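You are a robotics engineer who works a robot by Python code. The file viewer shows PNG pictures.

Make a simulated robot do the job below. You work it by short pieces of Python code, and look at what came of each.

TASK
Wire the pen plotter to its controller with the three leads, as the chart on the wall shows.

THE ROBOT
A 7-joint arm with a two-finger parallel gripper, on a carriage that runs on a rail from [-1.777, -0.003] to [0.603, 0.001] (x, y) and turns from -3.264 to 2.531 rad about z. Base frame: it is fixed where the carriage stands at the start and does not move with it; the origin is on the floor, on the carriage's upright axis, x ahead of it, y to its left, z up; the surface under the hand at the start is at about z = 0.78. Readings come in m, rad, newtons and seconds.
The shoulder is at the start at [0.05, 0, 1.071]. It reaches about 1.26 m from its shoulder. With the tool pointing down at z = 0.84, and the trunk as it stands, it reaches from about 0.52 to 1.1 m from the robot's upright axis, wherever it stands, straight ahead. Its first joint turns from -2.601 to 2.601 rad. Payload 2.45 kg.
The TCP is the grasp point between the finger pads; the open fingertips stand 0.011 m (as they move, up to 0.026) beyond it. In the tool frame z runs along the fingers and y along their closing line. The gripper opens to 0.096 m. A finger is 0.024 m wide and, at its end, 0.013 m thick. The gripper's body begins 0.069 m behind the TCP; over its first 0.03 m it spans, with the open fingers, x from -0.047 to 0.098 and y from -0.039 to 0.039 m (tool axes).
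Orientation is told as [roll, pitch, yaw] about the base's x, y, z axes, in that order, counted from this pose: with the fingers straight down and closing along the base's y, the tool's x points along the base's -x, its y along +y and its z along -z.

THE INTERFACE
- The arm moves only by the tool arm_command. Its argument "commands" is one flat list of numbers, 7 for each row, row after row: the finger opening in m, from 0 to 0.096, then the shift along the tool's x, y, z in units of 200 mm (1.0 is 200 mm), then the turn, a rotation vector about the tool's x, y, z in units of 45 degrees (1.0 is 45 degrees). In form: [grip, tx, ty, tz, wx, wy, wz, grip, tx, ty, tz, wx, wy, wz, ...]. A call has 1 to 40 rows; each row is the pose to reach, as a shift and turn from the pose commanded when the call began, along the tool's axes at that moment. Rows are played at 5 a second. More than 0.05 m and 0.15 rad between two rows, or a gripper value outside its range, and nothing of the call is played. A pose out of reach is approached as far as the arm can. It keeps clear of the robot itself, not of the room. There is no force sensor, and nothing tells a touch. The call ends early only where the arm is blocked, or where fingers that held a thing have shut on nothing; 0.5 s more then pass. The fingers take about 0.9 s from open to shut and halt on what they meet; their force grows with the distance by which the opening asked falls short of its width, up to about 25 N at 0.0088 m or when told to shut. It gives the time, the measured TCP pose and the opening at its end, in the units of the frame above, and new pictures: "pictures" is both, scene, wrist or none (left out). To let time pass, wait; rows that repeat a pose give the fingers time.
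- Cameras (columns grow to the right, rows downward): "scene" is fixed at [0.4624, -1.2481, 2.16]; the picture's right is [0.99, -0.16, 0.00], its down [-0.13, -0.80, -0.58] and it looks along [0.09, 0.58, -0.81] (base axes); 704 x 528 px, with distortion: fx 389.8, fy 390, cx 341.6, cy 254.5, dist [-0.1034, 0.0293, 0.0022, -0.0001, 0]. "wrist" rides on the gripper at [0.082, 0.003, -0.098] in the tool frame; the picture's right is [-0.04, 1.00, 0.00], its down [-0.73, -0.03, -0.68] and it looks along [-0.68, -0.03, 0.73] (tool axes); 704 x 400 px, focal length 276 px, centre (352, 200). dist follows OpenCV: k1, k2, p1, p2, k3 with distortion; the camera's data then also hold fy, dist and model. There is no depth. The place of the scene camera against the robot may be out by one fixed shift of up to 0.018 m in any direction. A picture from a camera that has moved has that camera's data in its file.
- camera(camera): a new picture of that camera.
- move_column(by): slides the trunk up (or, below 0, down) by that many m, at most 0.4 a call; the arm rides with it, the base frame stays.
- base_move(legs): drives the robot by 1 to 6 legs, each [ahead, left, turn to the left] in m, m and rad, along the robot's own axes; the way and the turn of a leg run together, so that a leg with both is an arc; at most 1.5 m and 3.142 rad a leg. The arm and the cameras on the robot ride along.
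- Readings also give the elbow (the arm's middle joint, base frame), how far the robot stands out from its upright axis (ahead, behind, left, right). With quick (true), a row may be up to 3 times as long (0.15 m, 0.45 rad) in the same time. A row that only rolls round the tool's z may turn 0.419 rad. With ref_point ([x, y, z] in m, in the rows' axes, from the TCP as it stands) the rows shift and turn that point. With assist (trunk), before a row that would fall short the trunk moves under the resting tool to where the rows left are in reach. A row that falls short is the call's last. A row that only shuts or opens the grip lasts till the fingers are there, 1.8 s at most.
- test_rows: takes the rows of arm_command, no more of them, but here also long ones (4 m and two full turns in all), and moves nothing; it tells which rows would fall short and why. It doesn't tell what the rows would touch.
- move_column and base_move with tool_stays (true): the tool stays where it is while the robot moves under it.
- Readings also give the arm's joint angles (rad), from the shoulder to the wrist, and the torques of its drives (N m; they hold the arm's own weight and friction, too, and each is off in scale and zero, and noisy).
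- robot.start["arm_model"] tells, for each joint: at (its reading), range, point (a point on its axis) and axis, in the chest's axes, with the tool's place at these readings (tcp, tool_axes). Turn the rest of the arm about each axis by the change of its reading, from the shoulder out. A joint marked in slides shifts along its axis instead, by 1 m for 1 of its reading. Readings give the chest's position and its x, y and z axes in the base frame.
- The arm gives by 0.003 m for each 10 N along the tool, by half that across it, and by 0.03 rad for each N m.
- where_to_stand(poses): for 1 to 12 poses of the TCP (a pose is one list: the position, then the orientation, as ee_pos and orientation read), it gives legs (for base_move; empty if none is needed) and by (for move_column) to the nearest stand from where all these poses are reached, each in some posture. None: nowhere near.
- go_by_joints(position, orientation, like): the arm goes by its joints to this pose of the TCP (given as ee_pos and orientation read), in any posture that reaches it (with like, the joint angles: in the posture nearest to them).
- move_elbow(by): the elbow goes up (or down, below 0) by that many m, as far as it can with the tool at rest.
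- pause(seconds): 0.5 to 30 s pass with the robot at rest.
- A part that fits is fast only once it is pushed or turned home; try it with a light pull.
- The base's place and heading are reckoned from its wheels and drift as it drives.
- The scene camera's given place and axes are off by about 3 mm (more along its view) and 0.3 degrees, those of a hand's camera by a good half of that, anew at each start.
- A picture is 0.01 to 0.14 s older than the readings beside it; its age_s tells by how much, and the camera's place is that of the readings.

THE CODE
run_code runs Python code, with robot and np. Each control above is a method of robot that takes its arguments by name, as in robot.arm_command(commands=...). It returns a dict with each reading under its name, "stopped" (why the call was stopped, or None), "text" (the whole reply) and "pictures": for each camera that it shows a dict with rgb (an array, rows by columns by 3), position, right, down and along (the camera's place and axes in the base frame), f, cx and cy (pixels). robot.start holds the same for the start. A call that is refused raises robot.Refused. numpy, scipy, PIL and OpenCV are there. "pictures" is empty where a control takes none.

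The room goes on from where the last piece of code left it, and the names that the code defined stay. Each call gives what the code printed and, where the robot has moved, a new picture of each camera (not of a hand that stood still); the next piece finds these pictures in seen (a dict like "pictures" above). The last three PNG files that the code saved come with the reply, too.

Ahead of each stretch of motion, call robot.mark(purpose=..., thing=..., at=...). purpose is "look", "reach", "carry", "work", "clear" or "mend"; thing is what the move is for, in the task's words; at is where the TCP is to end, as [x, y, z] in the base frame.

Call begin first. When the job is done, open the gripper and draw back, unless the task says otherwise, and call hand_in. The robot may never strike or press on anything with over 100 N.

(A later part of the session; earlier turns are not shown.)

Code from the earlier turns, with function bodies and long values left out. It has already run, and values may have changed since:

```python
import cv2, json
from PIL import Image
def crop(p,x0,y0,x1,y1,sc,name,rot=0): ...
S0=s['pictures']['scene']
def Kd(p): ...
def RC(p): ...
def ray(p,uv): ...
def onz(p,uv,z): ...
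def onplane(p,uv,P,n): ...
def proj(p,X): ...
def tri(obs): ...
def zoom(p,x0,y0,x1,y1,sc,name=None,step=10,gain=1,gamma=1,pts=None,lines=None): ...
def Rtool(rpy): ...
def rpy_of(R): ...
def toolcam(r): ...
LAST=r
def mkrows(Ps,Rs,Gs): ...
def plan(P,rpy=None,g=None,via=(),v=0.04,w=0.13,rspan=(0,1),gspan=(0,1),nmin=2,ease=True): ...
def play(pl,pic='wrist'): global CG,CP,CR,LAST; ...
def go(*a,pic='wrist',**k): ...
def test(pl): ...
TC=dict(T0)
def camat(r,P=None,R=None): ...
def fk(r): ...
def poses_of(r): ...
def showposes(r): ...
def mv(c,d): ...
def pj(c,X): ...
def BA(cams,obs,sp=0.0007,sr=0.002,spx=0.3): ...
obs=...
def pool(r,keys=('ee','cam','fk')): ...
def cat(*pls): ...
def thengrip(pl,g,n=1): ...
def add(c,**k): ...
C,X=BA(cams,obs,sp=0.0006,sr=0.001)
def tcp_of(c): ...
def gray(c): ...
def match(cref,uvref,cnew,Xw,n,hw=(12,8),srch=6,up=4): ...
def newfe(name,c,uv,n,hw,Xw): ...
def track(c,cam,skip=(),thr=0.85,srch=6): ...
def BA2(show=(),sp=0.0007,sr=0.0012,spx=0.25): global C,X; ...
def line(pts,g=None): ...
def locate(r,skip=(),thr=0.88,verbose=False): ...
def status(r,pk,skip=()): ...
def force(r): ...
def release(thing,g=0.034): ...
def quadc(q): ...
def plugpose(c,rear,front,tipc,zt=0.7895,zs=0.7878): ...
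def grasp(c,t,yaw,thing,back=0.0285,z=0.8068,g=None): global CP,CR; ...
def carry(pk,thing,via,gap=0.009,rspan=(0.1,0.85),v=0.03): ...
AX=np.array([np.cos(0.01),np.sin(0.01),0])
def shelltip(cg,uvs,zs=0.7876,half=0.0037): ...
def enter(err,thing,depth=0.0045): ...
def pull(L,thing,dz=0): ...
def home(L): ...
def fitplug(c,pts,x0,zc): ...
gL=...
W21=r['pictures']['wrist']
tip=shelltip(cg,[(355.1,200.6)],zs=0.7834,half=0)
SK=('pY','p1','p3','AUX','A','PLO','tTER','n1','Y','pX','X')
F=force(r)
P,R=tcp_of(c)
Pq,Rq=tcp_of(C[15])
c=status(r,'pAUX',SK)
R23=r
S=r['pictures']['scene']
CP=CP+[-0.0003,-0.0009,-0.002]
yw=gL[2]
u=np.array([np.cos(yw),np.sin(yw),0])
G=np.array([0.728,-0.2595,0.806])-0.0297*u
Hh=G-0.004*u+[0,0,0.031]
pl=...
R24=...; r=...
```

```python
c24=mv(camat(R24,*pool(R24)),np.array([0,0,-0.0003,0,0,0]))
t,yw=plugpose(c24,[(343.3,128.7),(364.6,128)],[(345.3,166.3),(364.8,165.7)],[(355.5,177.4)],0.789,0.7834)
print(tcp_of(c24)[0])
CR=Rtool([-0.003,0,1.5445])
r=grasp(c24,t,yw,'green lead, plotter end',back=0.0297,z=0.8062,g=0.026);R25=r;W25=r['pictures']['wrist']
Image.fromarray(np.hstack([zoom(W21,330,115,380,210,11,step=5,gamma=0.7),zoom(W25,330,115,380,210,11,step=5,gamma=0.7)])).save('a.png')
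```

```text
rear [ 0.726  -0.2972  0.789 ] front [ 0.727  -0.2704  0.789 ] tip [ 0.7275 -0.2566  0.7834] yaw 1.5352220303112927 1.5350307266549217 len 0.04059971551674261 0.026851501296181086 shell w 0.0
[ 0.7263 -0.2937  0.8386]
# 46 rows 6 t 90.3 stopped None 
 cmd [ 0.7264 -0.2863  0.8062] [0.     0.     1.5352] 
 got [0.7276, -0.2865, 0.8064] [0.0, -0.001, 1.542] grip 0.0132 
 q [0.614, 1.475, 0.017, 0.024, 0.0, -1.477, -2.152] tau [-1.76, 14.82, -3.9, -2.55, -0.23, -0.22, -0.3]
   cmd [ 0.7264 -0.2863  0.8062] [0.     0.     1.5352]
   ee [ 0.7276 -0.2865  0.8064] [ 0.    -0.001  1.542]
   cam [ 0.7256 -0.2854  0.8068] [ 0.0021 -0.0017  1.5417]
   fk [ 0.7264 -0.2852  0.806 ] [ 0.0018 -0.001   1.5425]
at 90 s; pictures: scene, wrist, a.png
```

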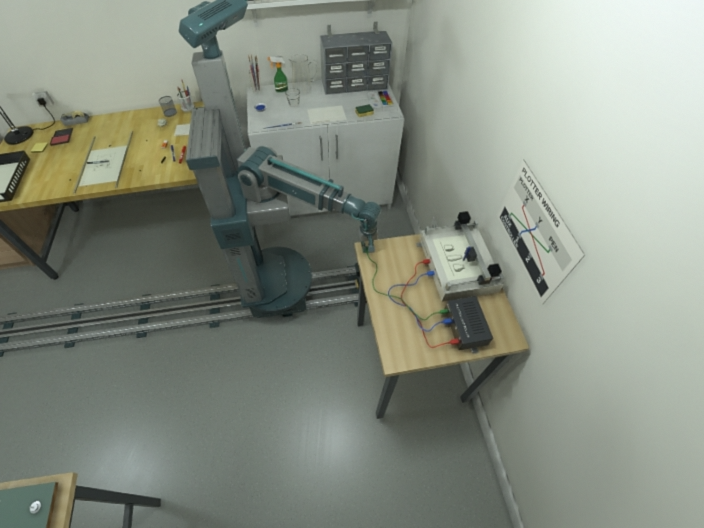

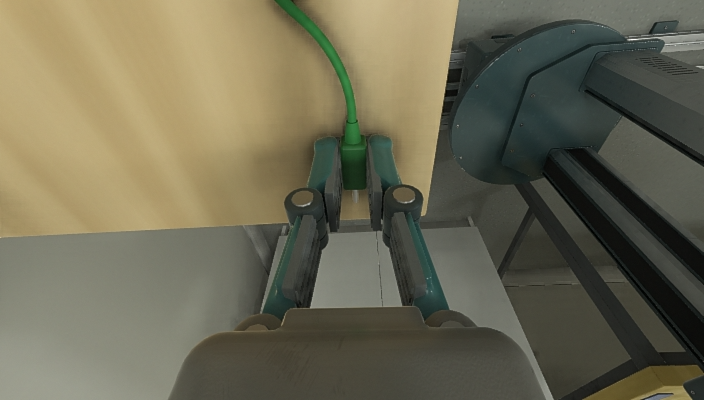

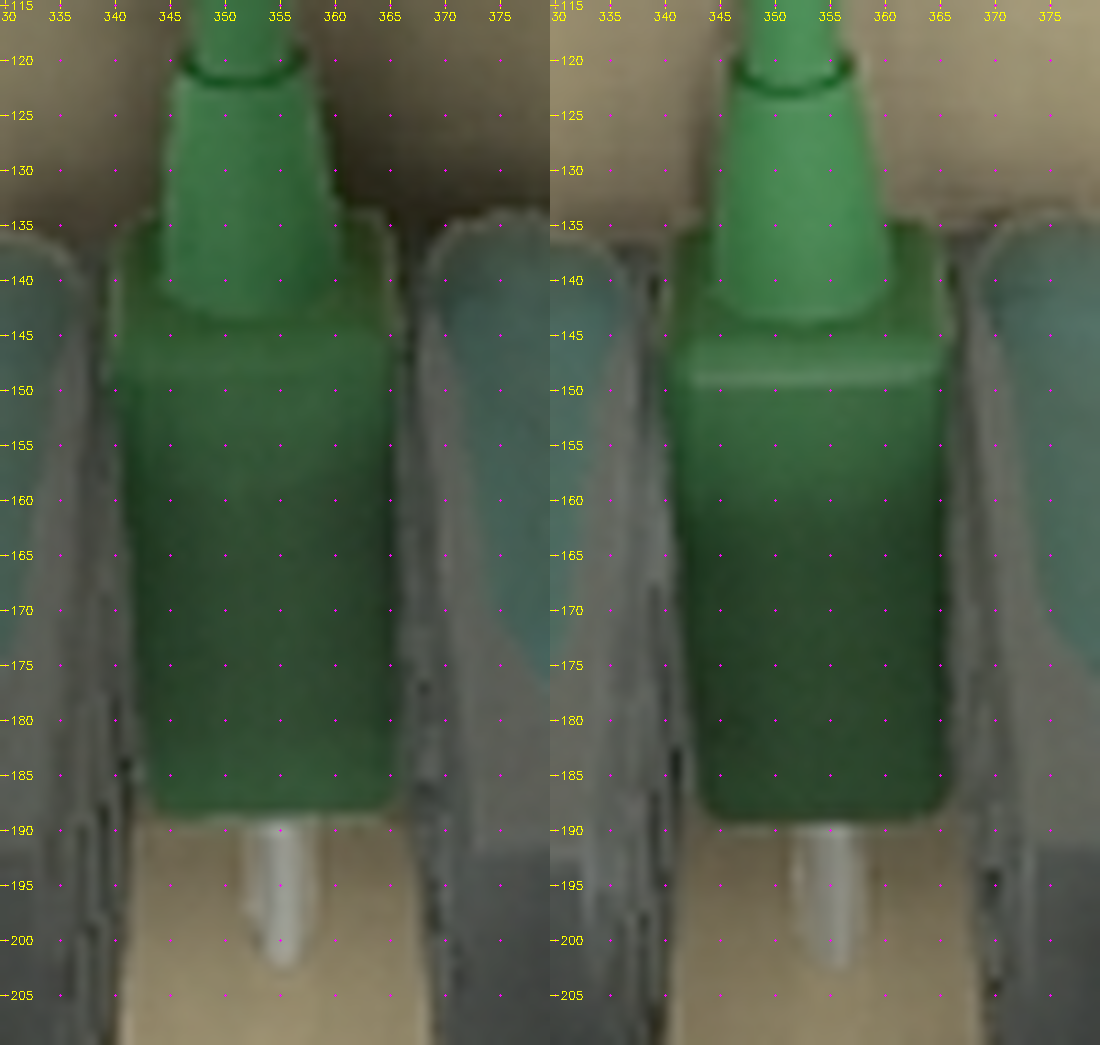

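```python
cg=camat(R25,*pool(R25));print(tcp_of(cg)[0])
tip=shelltip(cg,[(355.0,201.2)],zs=0.7835,half=0);print(tip)
CP=tcp_of(cg)[0]+[0.0003,-0.001,0];CR=Rtool([0.0005,-0.0005,1.539])
YAW=0.006
r=carry('pPEN','green lead to plotter port PEN',[[0.732,-0.298,0.885],[0.865,-0.50,0.905],[0.912,-0.523,0.835]],gap=0.007,rspan=(0.15,0.78),v=0.034);R26=r;W26=r['pictures']['wrist']
zoom(W26,335,180,375,230,20,'a.png',step=5,gamma=0.7)
```

```text
[ 0.7265 -0.2857  0.8064]
shell w 0.0
[-0.0297 -0.0002  0.023 ]
# 47 rows 19 t 94.7 stopped None 
 cmd [ 0.9376 -0.5228  0.8299] [0.    0.    0.006] 
 got [0.9372, -0.5227, 0.8286] [-0.001, 0.004, 0.008] grip 0.0132 
 q [0.703, 1.539, 0.173, 0.18, -0.005, -1.541, -0.709] tau [-1.77, 26.93, -0.27, -0.7, -0.07, 0.36, -0.27]
   cmd [ 0.9376 -0.5228  0.8299] [0.    0.    0.006]
   ee [ 0.9372 -0.5227  0.8286] [-0.001  0.004  0.008]
   cam [ 0.9376 -0.5215  0.8303] [-0.0008  0.0031  0.0074]
   fk [ 0.9391 -0.5231  0.8281] [-0.0025  0.0049  0.0106]
at 95 s; pictures: scene, wrist, a.png
```

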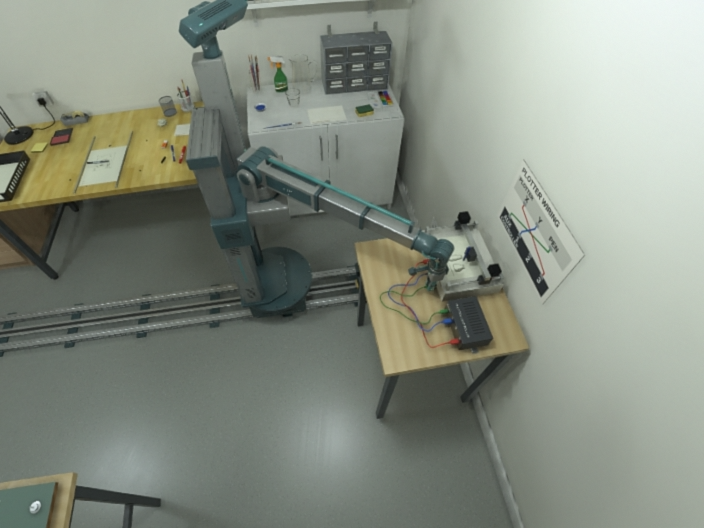

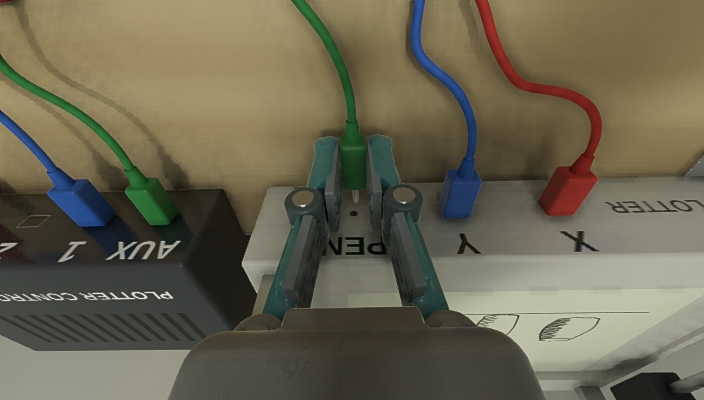

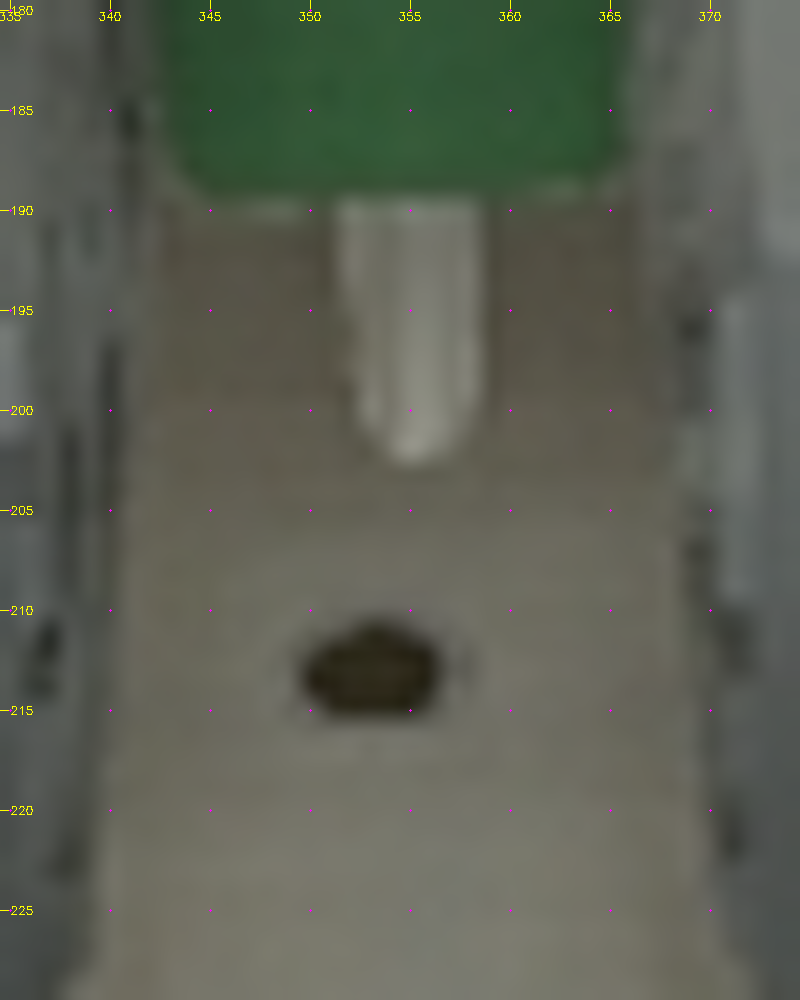

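```python
SK=('pY','p1','p3','pX','pAUX','EN')
track(23,camat(R23,*pool(R23)),skip=('pY','p1','p3','AUX','A','PLO','tTER','n1','Y','pX','X','pAUX'),thr=0.88)
track(26,camat(R26,*pool(R26)),skip=SK,thr=0.88);print(obs['pPEN'].get(26));BA2((26,))
tip=shelltip(cg,[(355.15,200.9)],zs=0.7835,half=0)
P,R=tcp_of(C[26]);err=P+R@tip-X['pPEN'];print(P,rpy_of(R),'tip-port',err*1000)
dl=np.array([0,-err[1]-0.0001,-err[2]]);b=CP.copy();L=-err[0]-0.0022
assert np.abs(dl).max()<0.003 and 0<L<0.009
r=play(line([b+dl*0.6+AX*L*0.25,b+dl+AX*L*0.65,b+dl+AX*L]));c=status(r,'pPEN',SK);print(force(r));zoom(r['pictures']['wrist'],335,180,375,230,20,'a.png',step=5,gamma=0.7)
```

```text
[('pPEN', 0.99), ('EN', 0.95), ('p2', 0.93), ('n3', 0.99), ('n2', 0.99), ('tER', 0.98), ('tLL', 0.98)]
[('X', 0.97), ('pPEN', 0.98), ('O', 0.96), ('Y', 0.97), ('AUX', 0.97), ('ER', 0.97), ('PLO', 0.94), ('A', 0.98), ('tTER', 0.89), ('n1', 0.98)]
(np.float64(353.2619949496105), np.float64(213.0592389041653))
faces [0.9741 0.9739 0.0084] rms 0.12999279829654026
26 [-1.5464  0.8313 -0.6615 -0.6231  0.3334  0.1083] [('O', [0.0, -0.0]), ('X', [-0.0, -0.1]), ('pPEN', [0.0, 0.1]), ('Y', [0.1, 0.0]), ('AUX', [-0.1, -0.0]), ('ER', [-0.1, -0.0]), ('PLO', [0.1, 0.1]), ('A', [0.1, 0.1]), ('tTER', [-0.0, -0.1]), ('n1', [-0.1, -0.1])]
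{'shellA': array([ 0.893 , -0.2836,  0.7871]), 'shellB': array([ 0.905 , -0.2836,  0.7869]), 'rs2': array([ 0.7753, -0.2634,  0.7873]), 'gp': array([ 0.7283, -0.2597,  0.7837]), 'pX': array([ 0.9735, -0.4024,  0.8072]), 'pY': array([ 0.9741, -0.4627,  0.8068]), 'pPEN': array([ 0.9744, -0.5229,  0.8069]), 'pAUX': array([ 0.9752, -0.6404,  0.8068]), 'p1': array([ 0.9756, -0.6826,  0.8068]), 'p2': array([ 0.976 , -0.7249,  0.8066]), 'p3': array([ 0.9763, -0.7672,  0.8067])}
shell w 0.0
[ 0.9364 -0.5217  0.8283] [-0.0021  0.0043  0.0088] tip-port [-8.5795  1.3308 -1.6813]
# 48 rows 3 t 95.6 stopped None 
 cmd [ 0.944  -0.5242  0.8315] [0.    0.    0.006] 
 got [0.9425, -0.5222, 0.8309] [-0.001, 0.004, 0.008] grip 0.0132 
 q [0.7, 1.541, 0.175, 0.182, -0.005, -1.543, -0.705] tau [-1.49, 27.43, -0.41, 0.17, -0.23, 0.26, -0.25]
marks 10 rms 0.08 corr [-0.561   0.0758 -0.9333 -0.475   0.3678  0.3141]
tcp [ 0.9425 -0.5222  0.8299] [-0.0021  0.0047  0.0091] tip-port mm [-2.51  0.76 -0.15] cmd-tcp [ 1.49 -1.97  1.69]
[0.7 0.1]
at 96 s; pictures: scene, wrist, a.png
```

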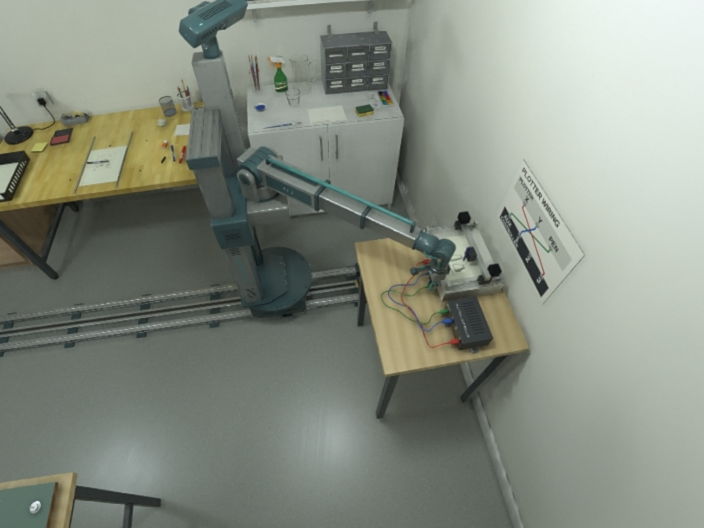

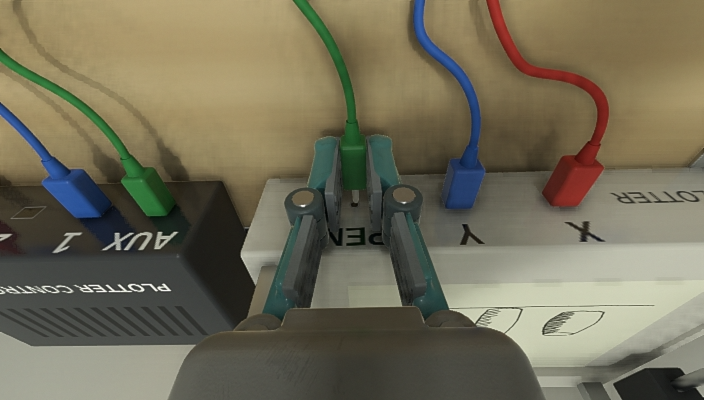

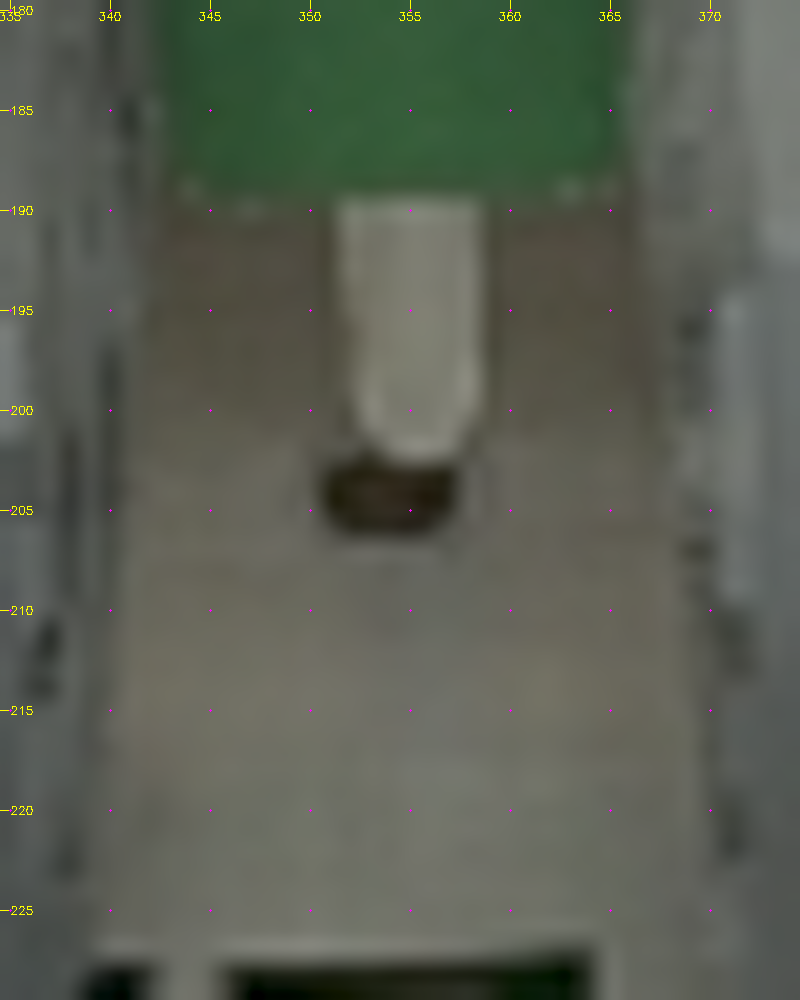

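```python
b=CP+[0,-0.00075,0.0001]
robot.mark(purpose='work',thing='green lead into plotter port PEN',at=list(b+AX*0.016))
r=play(line([b+AX*d for d in (0.0012,0.0027,0.0048,0.0072)]));c=status(r,'pPEN',SK);F=force(r);print(F);zoom(r['pictures']['wrist'],335,175,375,225,20,'a.png',step=5,gamma=0.7)
P,R=tcp_of(c);d=(P+R@tip-X['pPEN'])[0]
if d>0.002 and F[0]<5:
    r=home(0.0138-d+(18-F[0])*0.00046);c=status(r,'pPEN',SK);print(force(r));zoom(r['pictures']['wrist'],330,165,380,225,16,'b.png',step=5,gamma=0.7)
```

```text
# 49 rows 4 t 96.8 stopped None 
 cmd [ 0.9512 -0.5249  0.8316] [0.    0.    0.006] 
 got [0.9503, -0.5246, 0.8307] [-0.001, 0.007, 0.011] grip 0.0132 
 q [0.696, 1.541, 0.178, 0.185, -0.005, -1.546, -0.702] tau [-2.18, 28.13, 3.11, 3.11, -0.03, 0.94, -0.19]
marks 8 rms 0.09 corr [-1.3181  0.9353 -0.9067 -0.1935  0.1704 -0.5314]
tcp [ 0.9486 -0.5233  0.83  ] [-0.0007  0.007   0.0102] tip-port mm [ 3.56 -0.19 -0.11] cmd-tcp [ 2.58 -1.63  1.68]
[ 3.9 -1.5]
# 50 rows 6 t 98.4 stopped None 
 cmd [ 0.9679 -0.5247  0.8316] [0.    0.    0.006] 
 got [0.9593, -0.5232, 0.8306] [0.005, 0.016, 0.007] grip 0.0132 
 q [0.686, 1.541, 0.183, 0.19, -0.007, -1.557, -0.688] tau [-9.35, 30.22, 15.01, 14.27, 2.53, 3.65, -0.35]
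marks 8 rms 0.10 corr [-0.1955 -0.0824 -0.6341 -2.7002  0.323   0.235 ]
tcp [ 0.959  -0.523   0.8302] [0.0018 0.0151 0.006 ] tip-port mm [13.75 -0.05 -0.16] cmd-tcp [ 8.92 -1.67  1.49]
[18.8 -2.6]
at 98 s; pictures: scene, wrist, a.png, b.png
```

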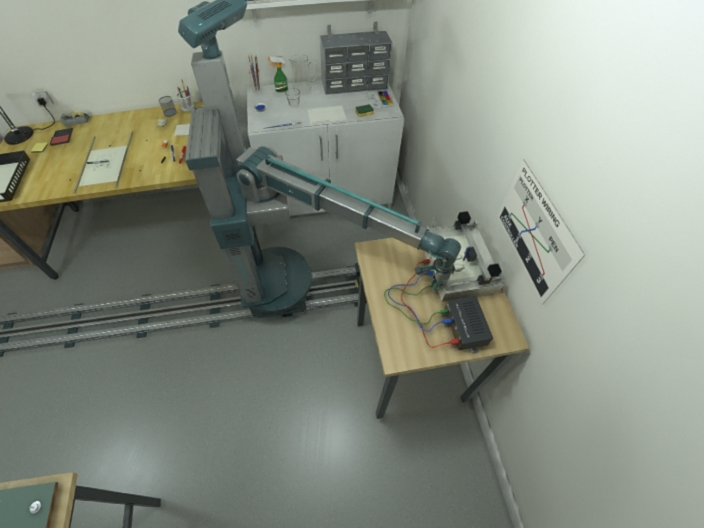

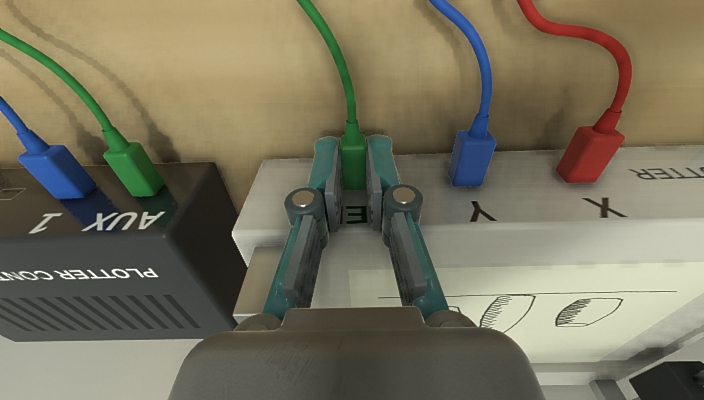

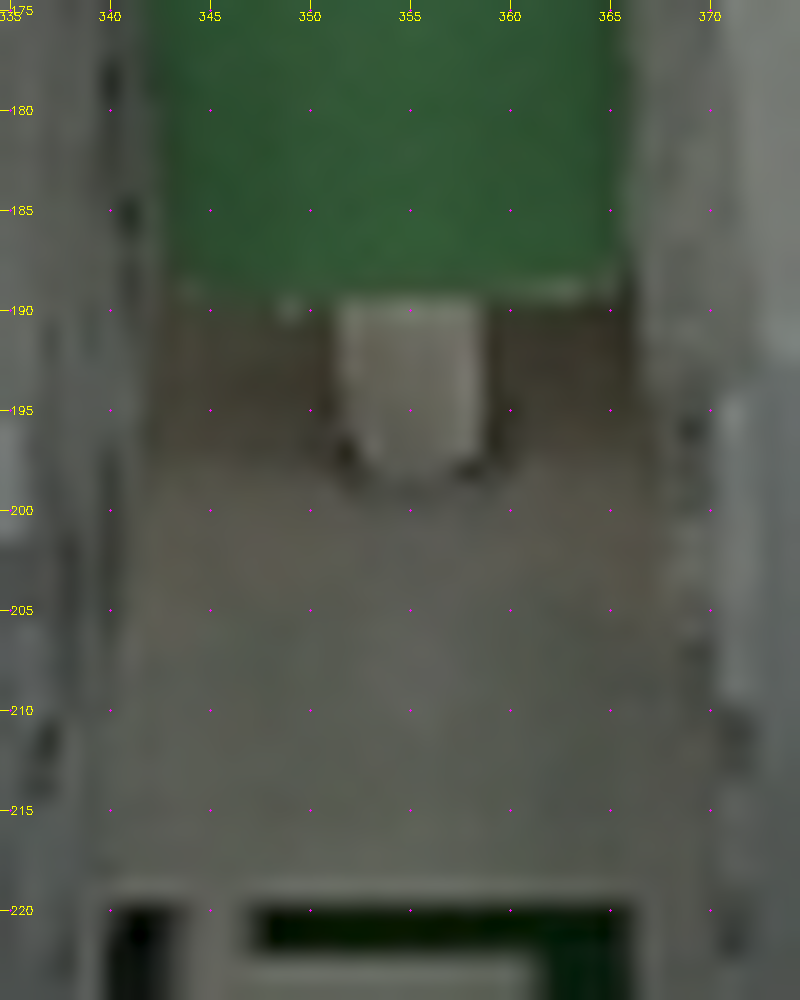

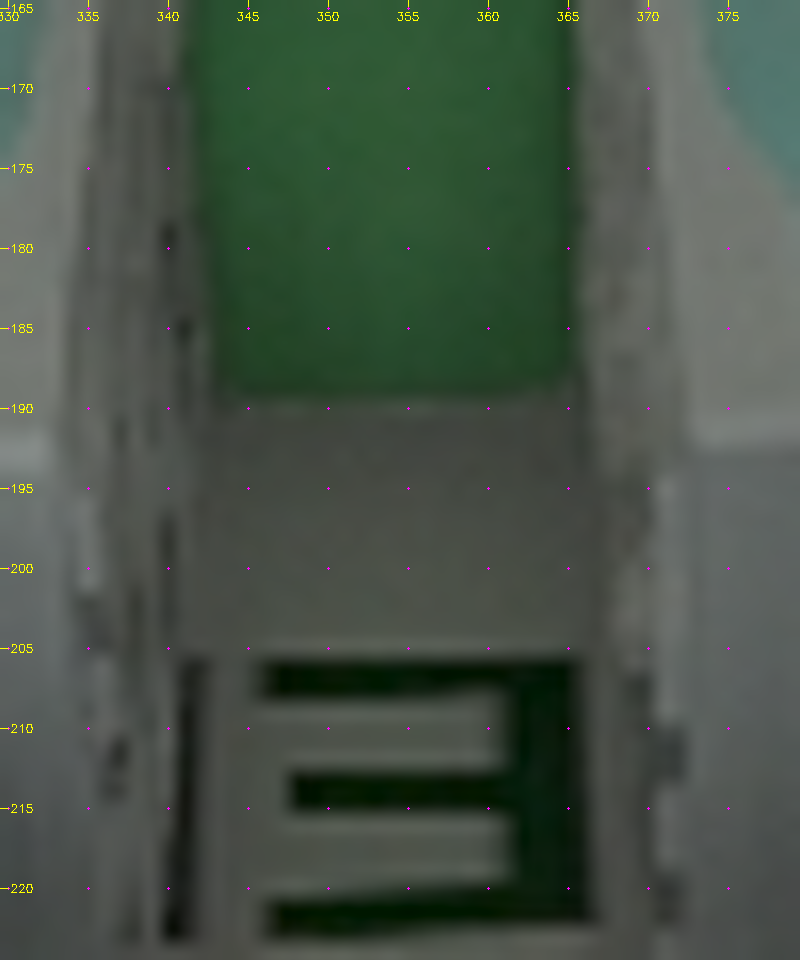

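```python
r=pull(0.0113,'green lead in port PEN, light pull');c=status(r,'pPEN',SK);F=force(r);print(F)
P,R=tcp_of(c);d=(P+R@tip-X['pPEN'])[0]
if d>0.0134 and F[0]<-1:
    release('green lead, plotter end',0.032)
    if LAST['grip_width']>0.028:
        E=[0.88,-0.56,0.96]
        robot.mark(purpose='clear',thing='wired plotter and controller',at=E)
        r=go(E,g=0.096,via=[CP+[-0.004,0,0.075]],gspan=(0.3,1),v=0.03,pic='both');RE=r
        zoom(r['pictures']['wrist'],100,90,600,240,3,'a.png',step=50,gamma=0.8)
        S=r['pictures']['scene'];zoom(S,350,225,510,380,7,'b.png')
        Hm=cv2.getPerspectiveTransform(np.float32([[523,158.5],[584.5,255],[542.5,304],[489.5,205]]),np.float32([[0,0],[900,0],[900,620],[0,620]]))
        Image.fromarray(cv2.warpPerspective(np.array(S['rgb']),Hm,(900,620),flags=cv2.INTER_CUBIC)).save('c.png')
```

```text
# 51 rows 3 t 99.1 stopped None 
 cmd [ 0.9566 -0.5248  0.8316] [0.    0.    0.006] 
 got [0.9591, -0.5231, 0.8303] [0.003, -0.001, 0.003] grip 0.0132 
 q [0.691, 1.541, 0.182, 0.187, 0.002, -1.543, -0.689] tau [-0.19, 25.44, -2.79, -4.15, -0.22, -0.41, -0.28]
marks 8 rms 0.09 corr [-0.3413  0.2358 -0.8525  0.2161  0.7012  1.6554]
tcp [ 0.9587 -0.5229  0.8298] [0.0031 0.0001 0.0041] tip-port mm [13.83  0.05 -0.1 ] cmd-tcp [-2.11 -1.91  1.87]
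[-3.1  1.2]
# 52 rows 1 t 100.1 stopped None 
 cmd [ 0.9581 -0.5248  0.8316] [0.    0.    0.006] 
 got [0.9583, -0.5235, 0.8291] [0.003, -0.002, 0.003] grip 0.0323 
 q [0.691, 1.539, 0.182, 0.187, 0.002, -1.541, -0.689] tau [-0.91, 28.05, -0.59, -1.4, -0.14, 0.19, -0.26]
# 53 rows 8 t 102.2 stopped None 
 cmd [ 0.88 -0.56  0.96] [0.    0.    0.006] 
 got [0.8801, -0.5583, 0.9582] [0.004, -0.001, 0.003] grip 0.0954 
 q [0.787, 1.7, 0.168, 0.173, 0.002, -1.703, -0.787] tau [-0.94, 26.03, 5.64, 3.48, -0.15, 0.03, -0.34]
at 102 s; pictures: scene, wrist, a.png, b.png, c.png
```

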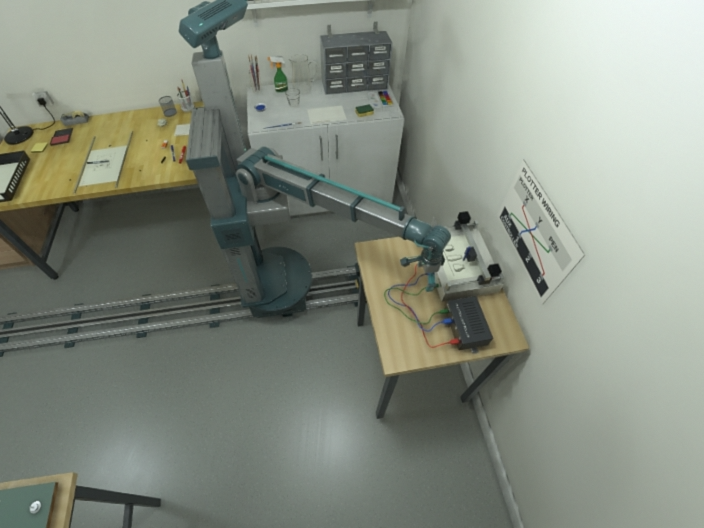

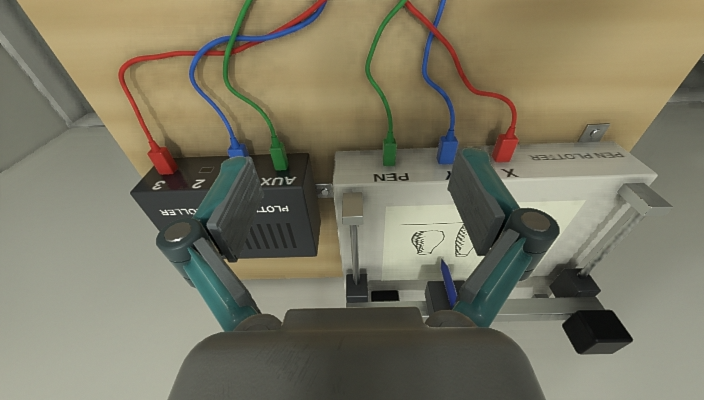

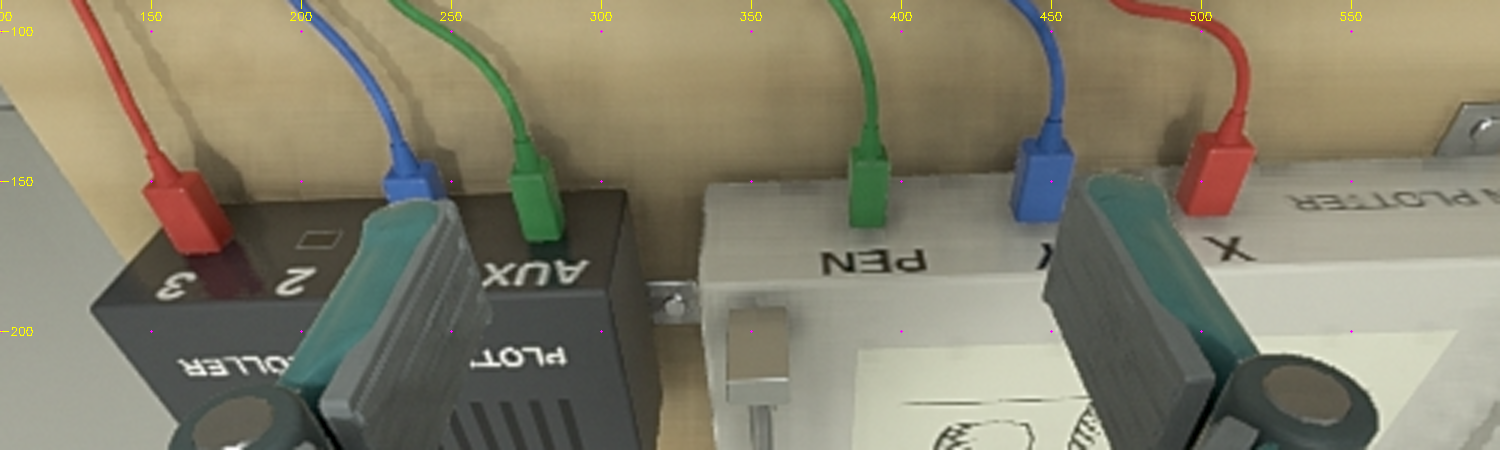

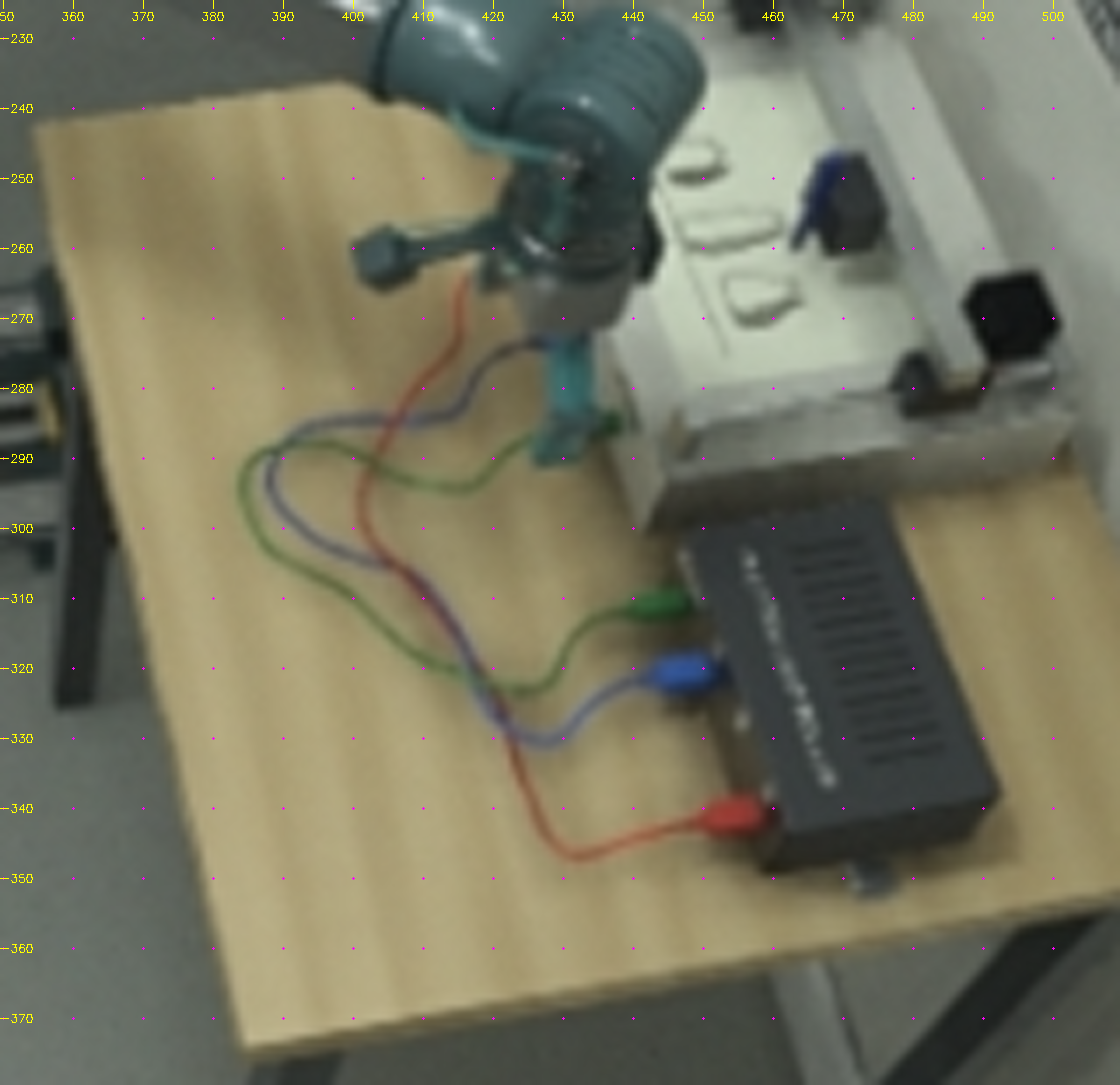

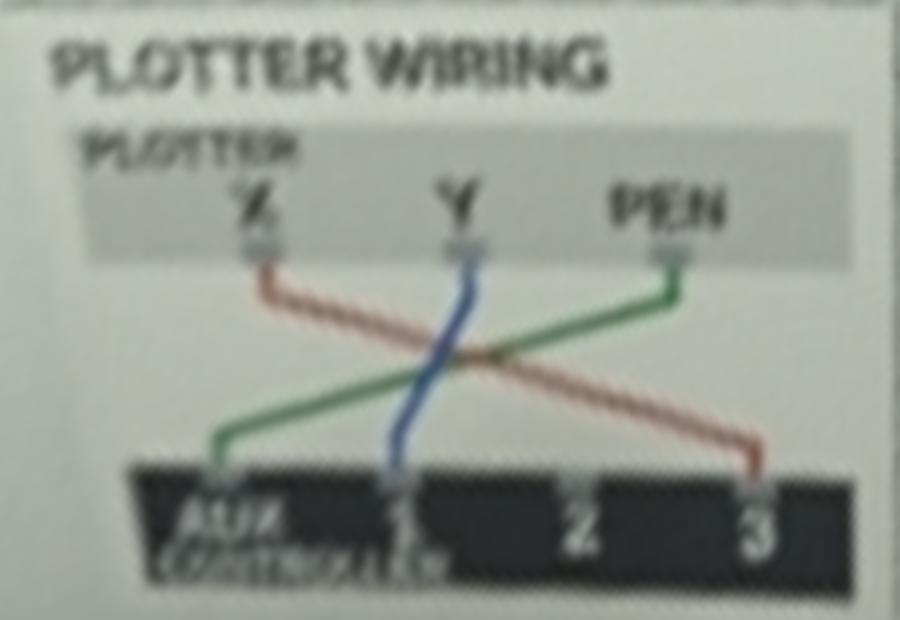

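```python
c=locate(RE,skip=('pY','p1','p3','pX','pAUX','pPEN','Y','n1','X','tTER'))
ims=[]
for k,w in [('p3',.016),('p1',.016),('pAUX',.013),('pPEN',.013),('pY',.016),('pX',.016)]:
    Q=[pj(c,X[k]+[dx,sy*w/2+dx*0.008,0.0055]) for dx,sy in [(0,-1),(0,1),(-0.028,1),(-0.028,-1)]];m=np.mean(Q,0).astype(int)
    ims.append(zoom(c,m[0]-24,m[1]-24,m[0]+24,m[1]+24,9,gamma=0.75,pts=Q))
Image.fromarray(np.vstack([np.hstack(ims[:3]),np.hstack(ims[3:])])).save('a.png')
```

```text
marks 8 rms 0.14 corr [ 0.3548 -0.2192  0.0588 -0.3563 -0.2561 -1.3708]
at 102 s; pictures: a.png
```

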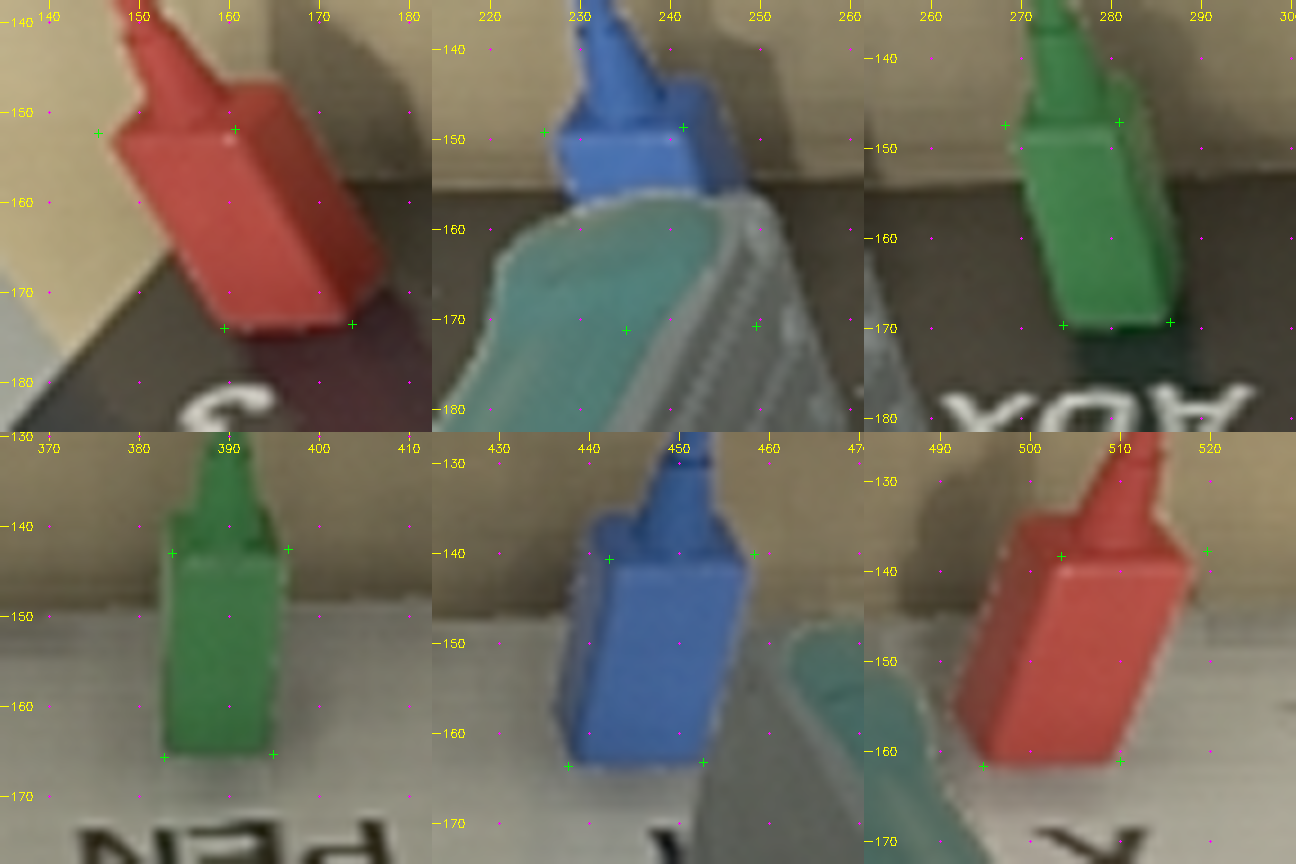

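Request:
hand_in()

```text
Handed in.
```

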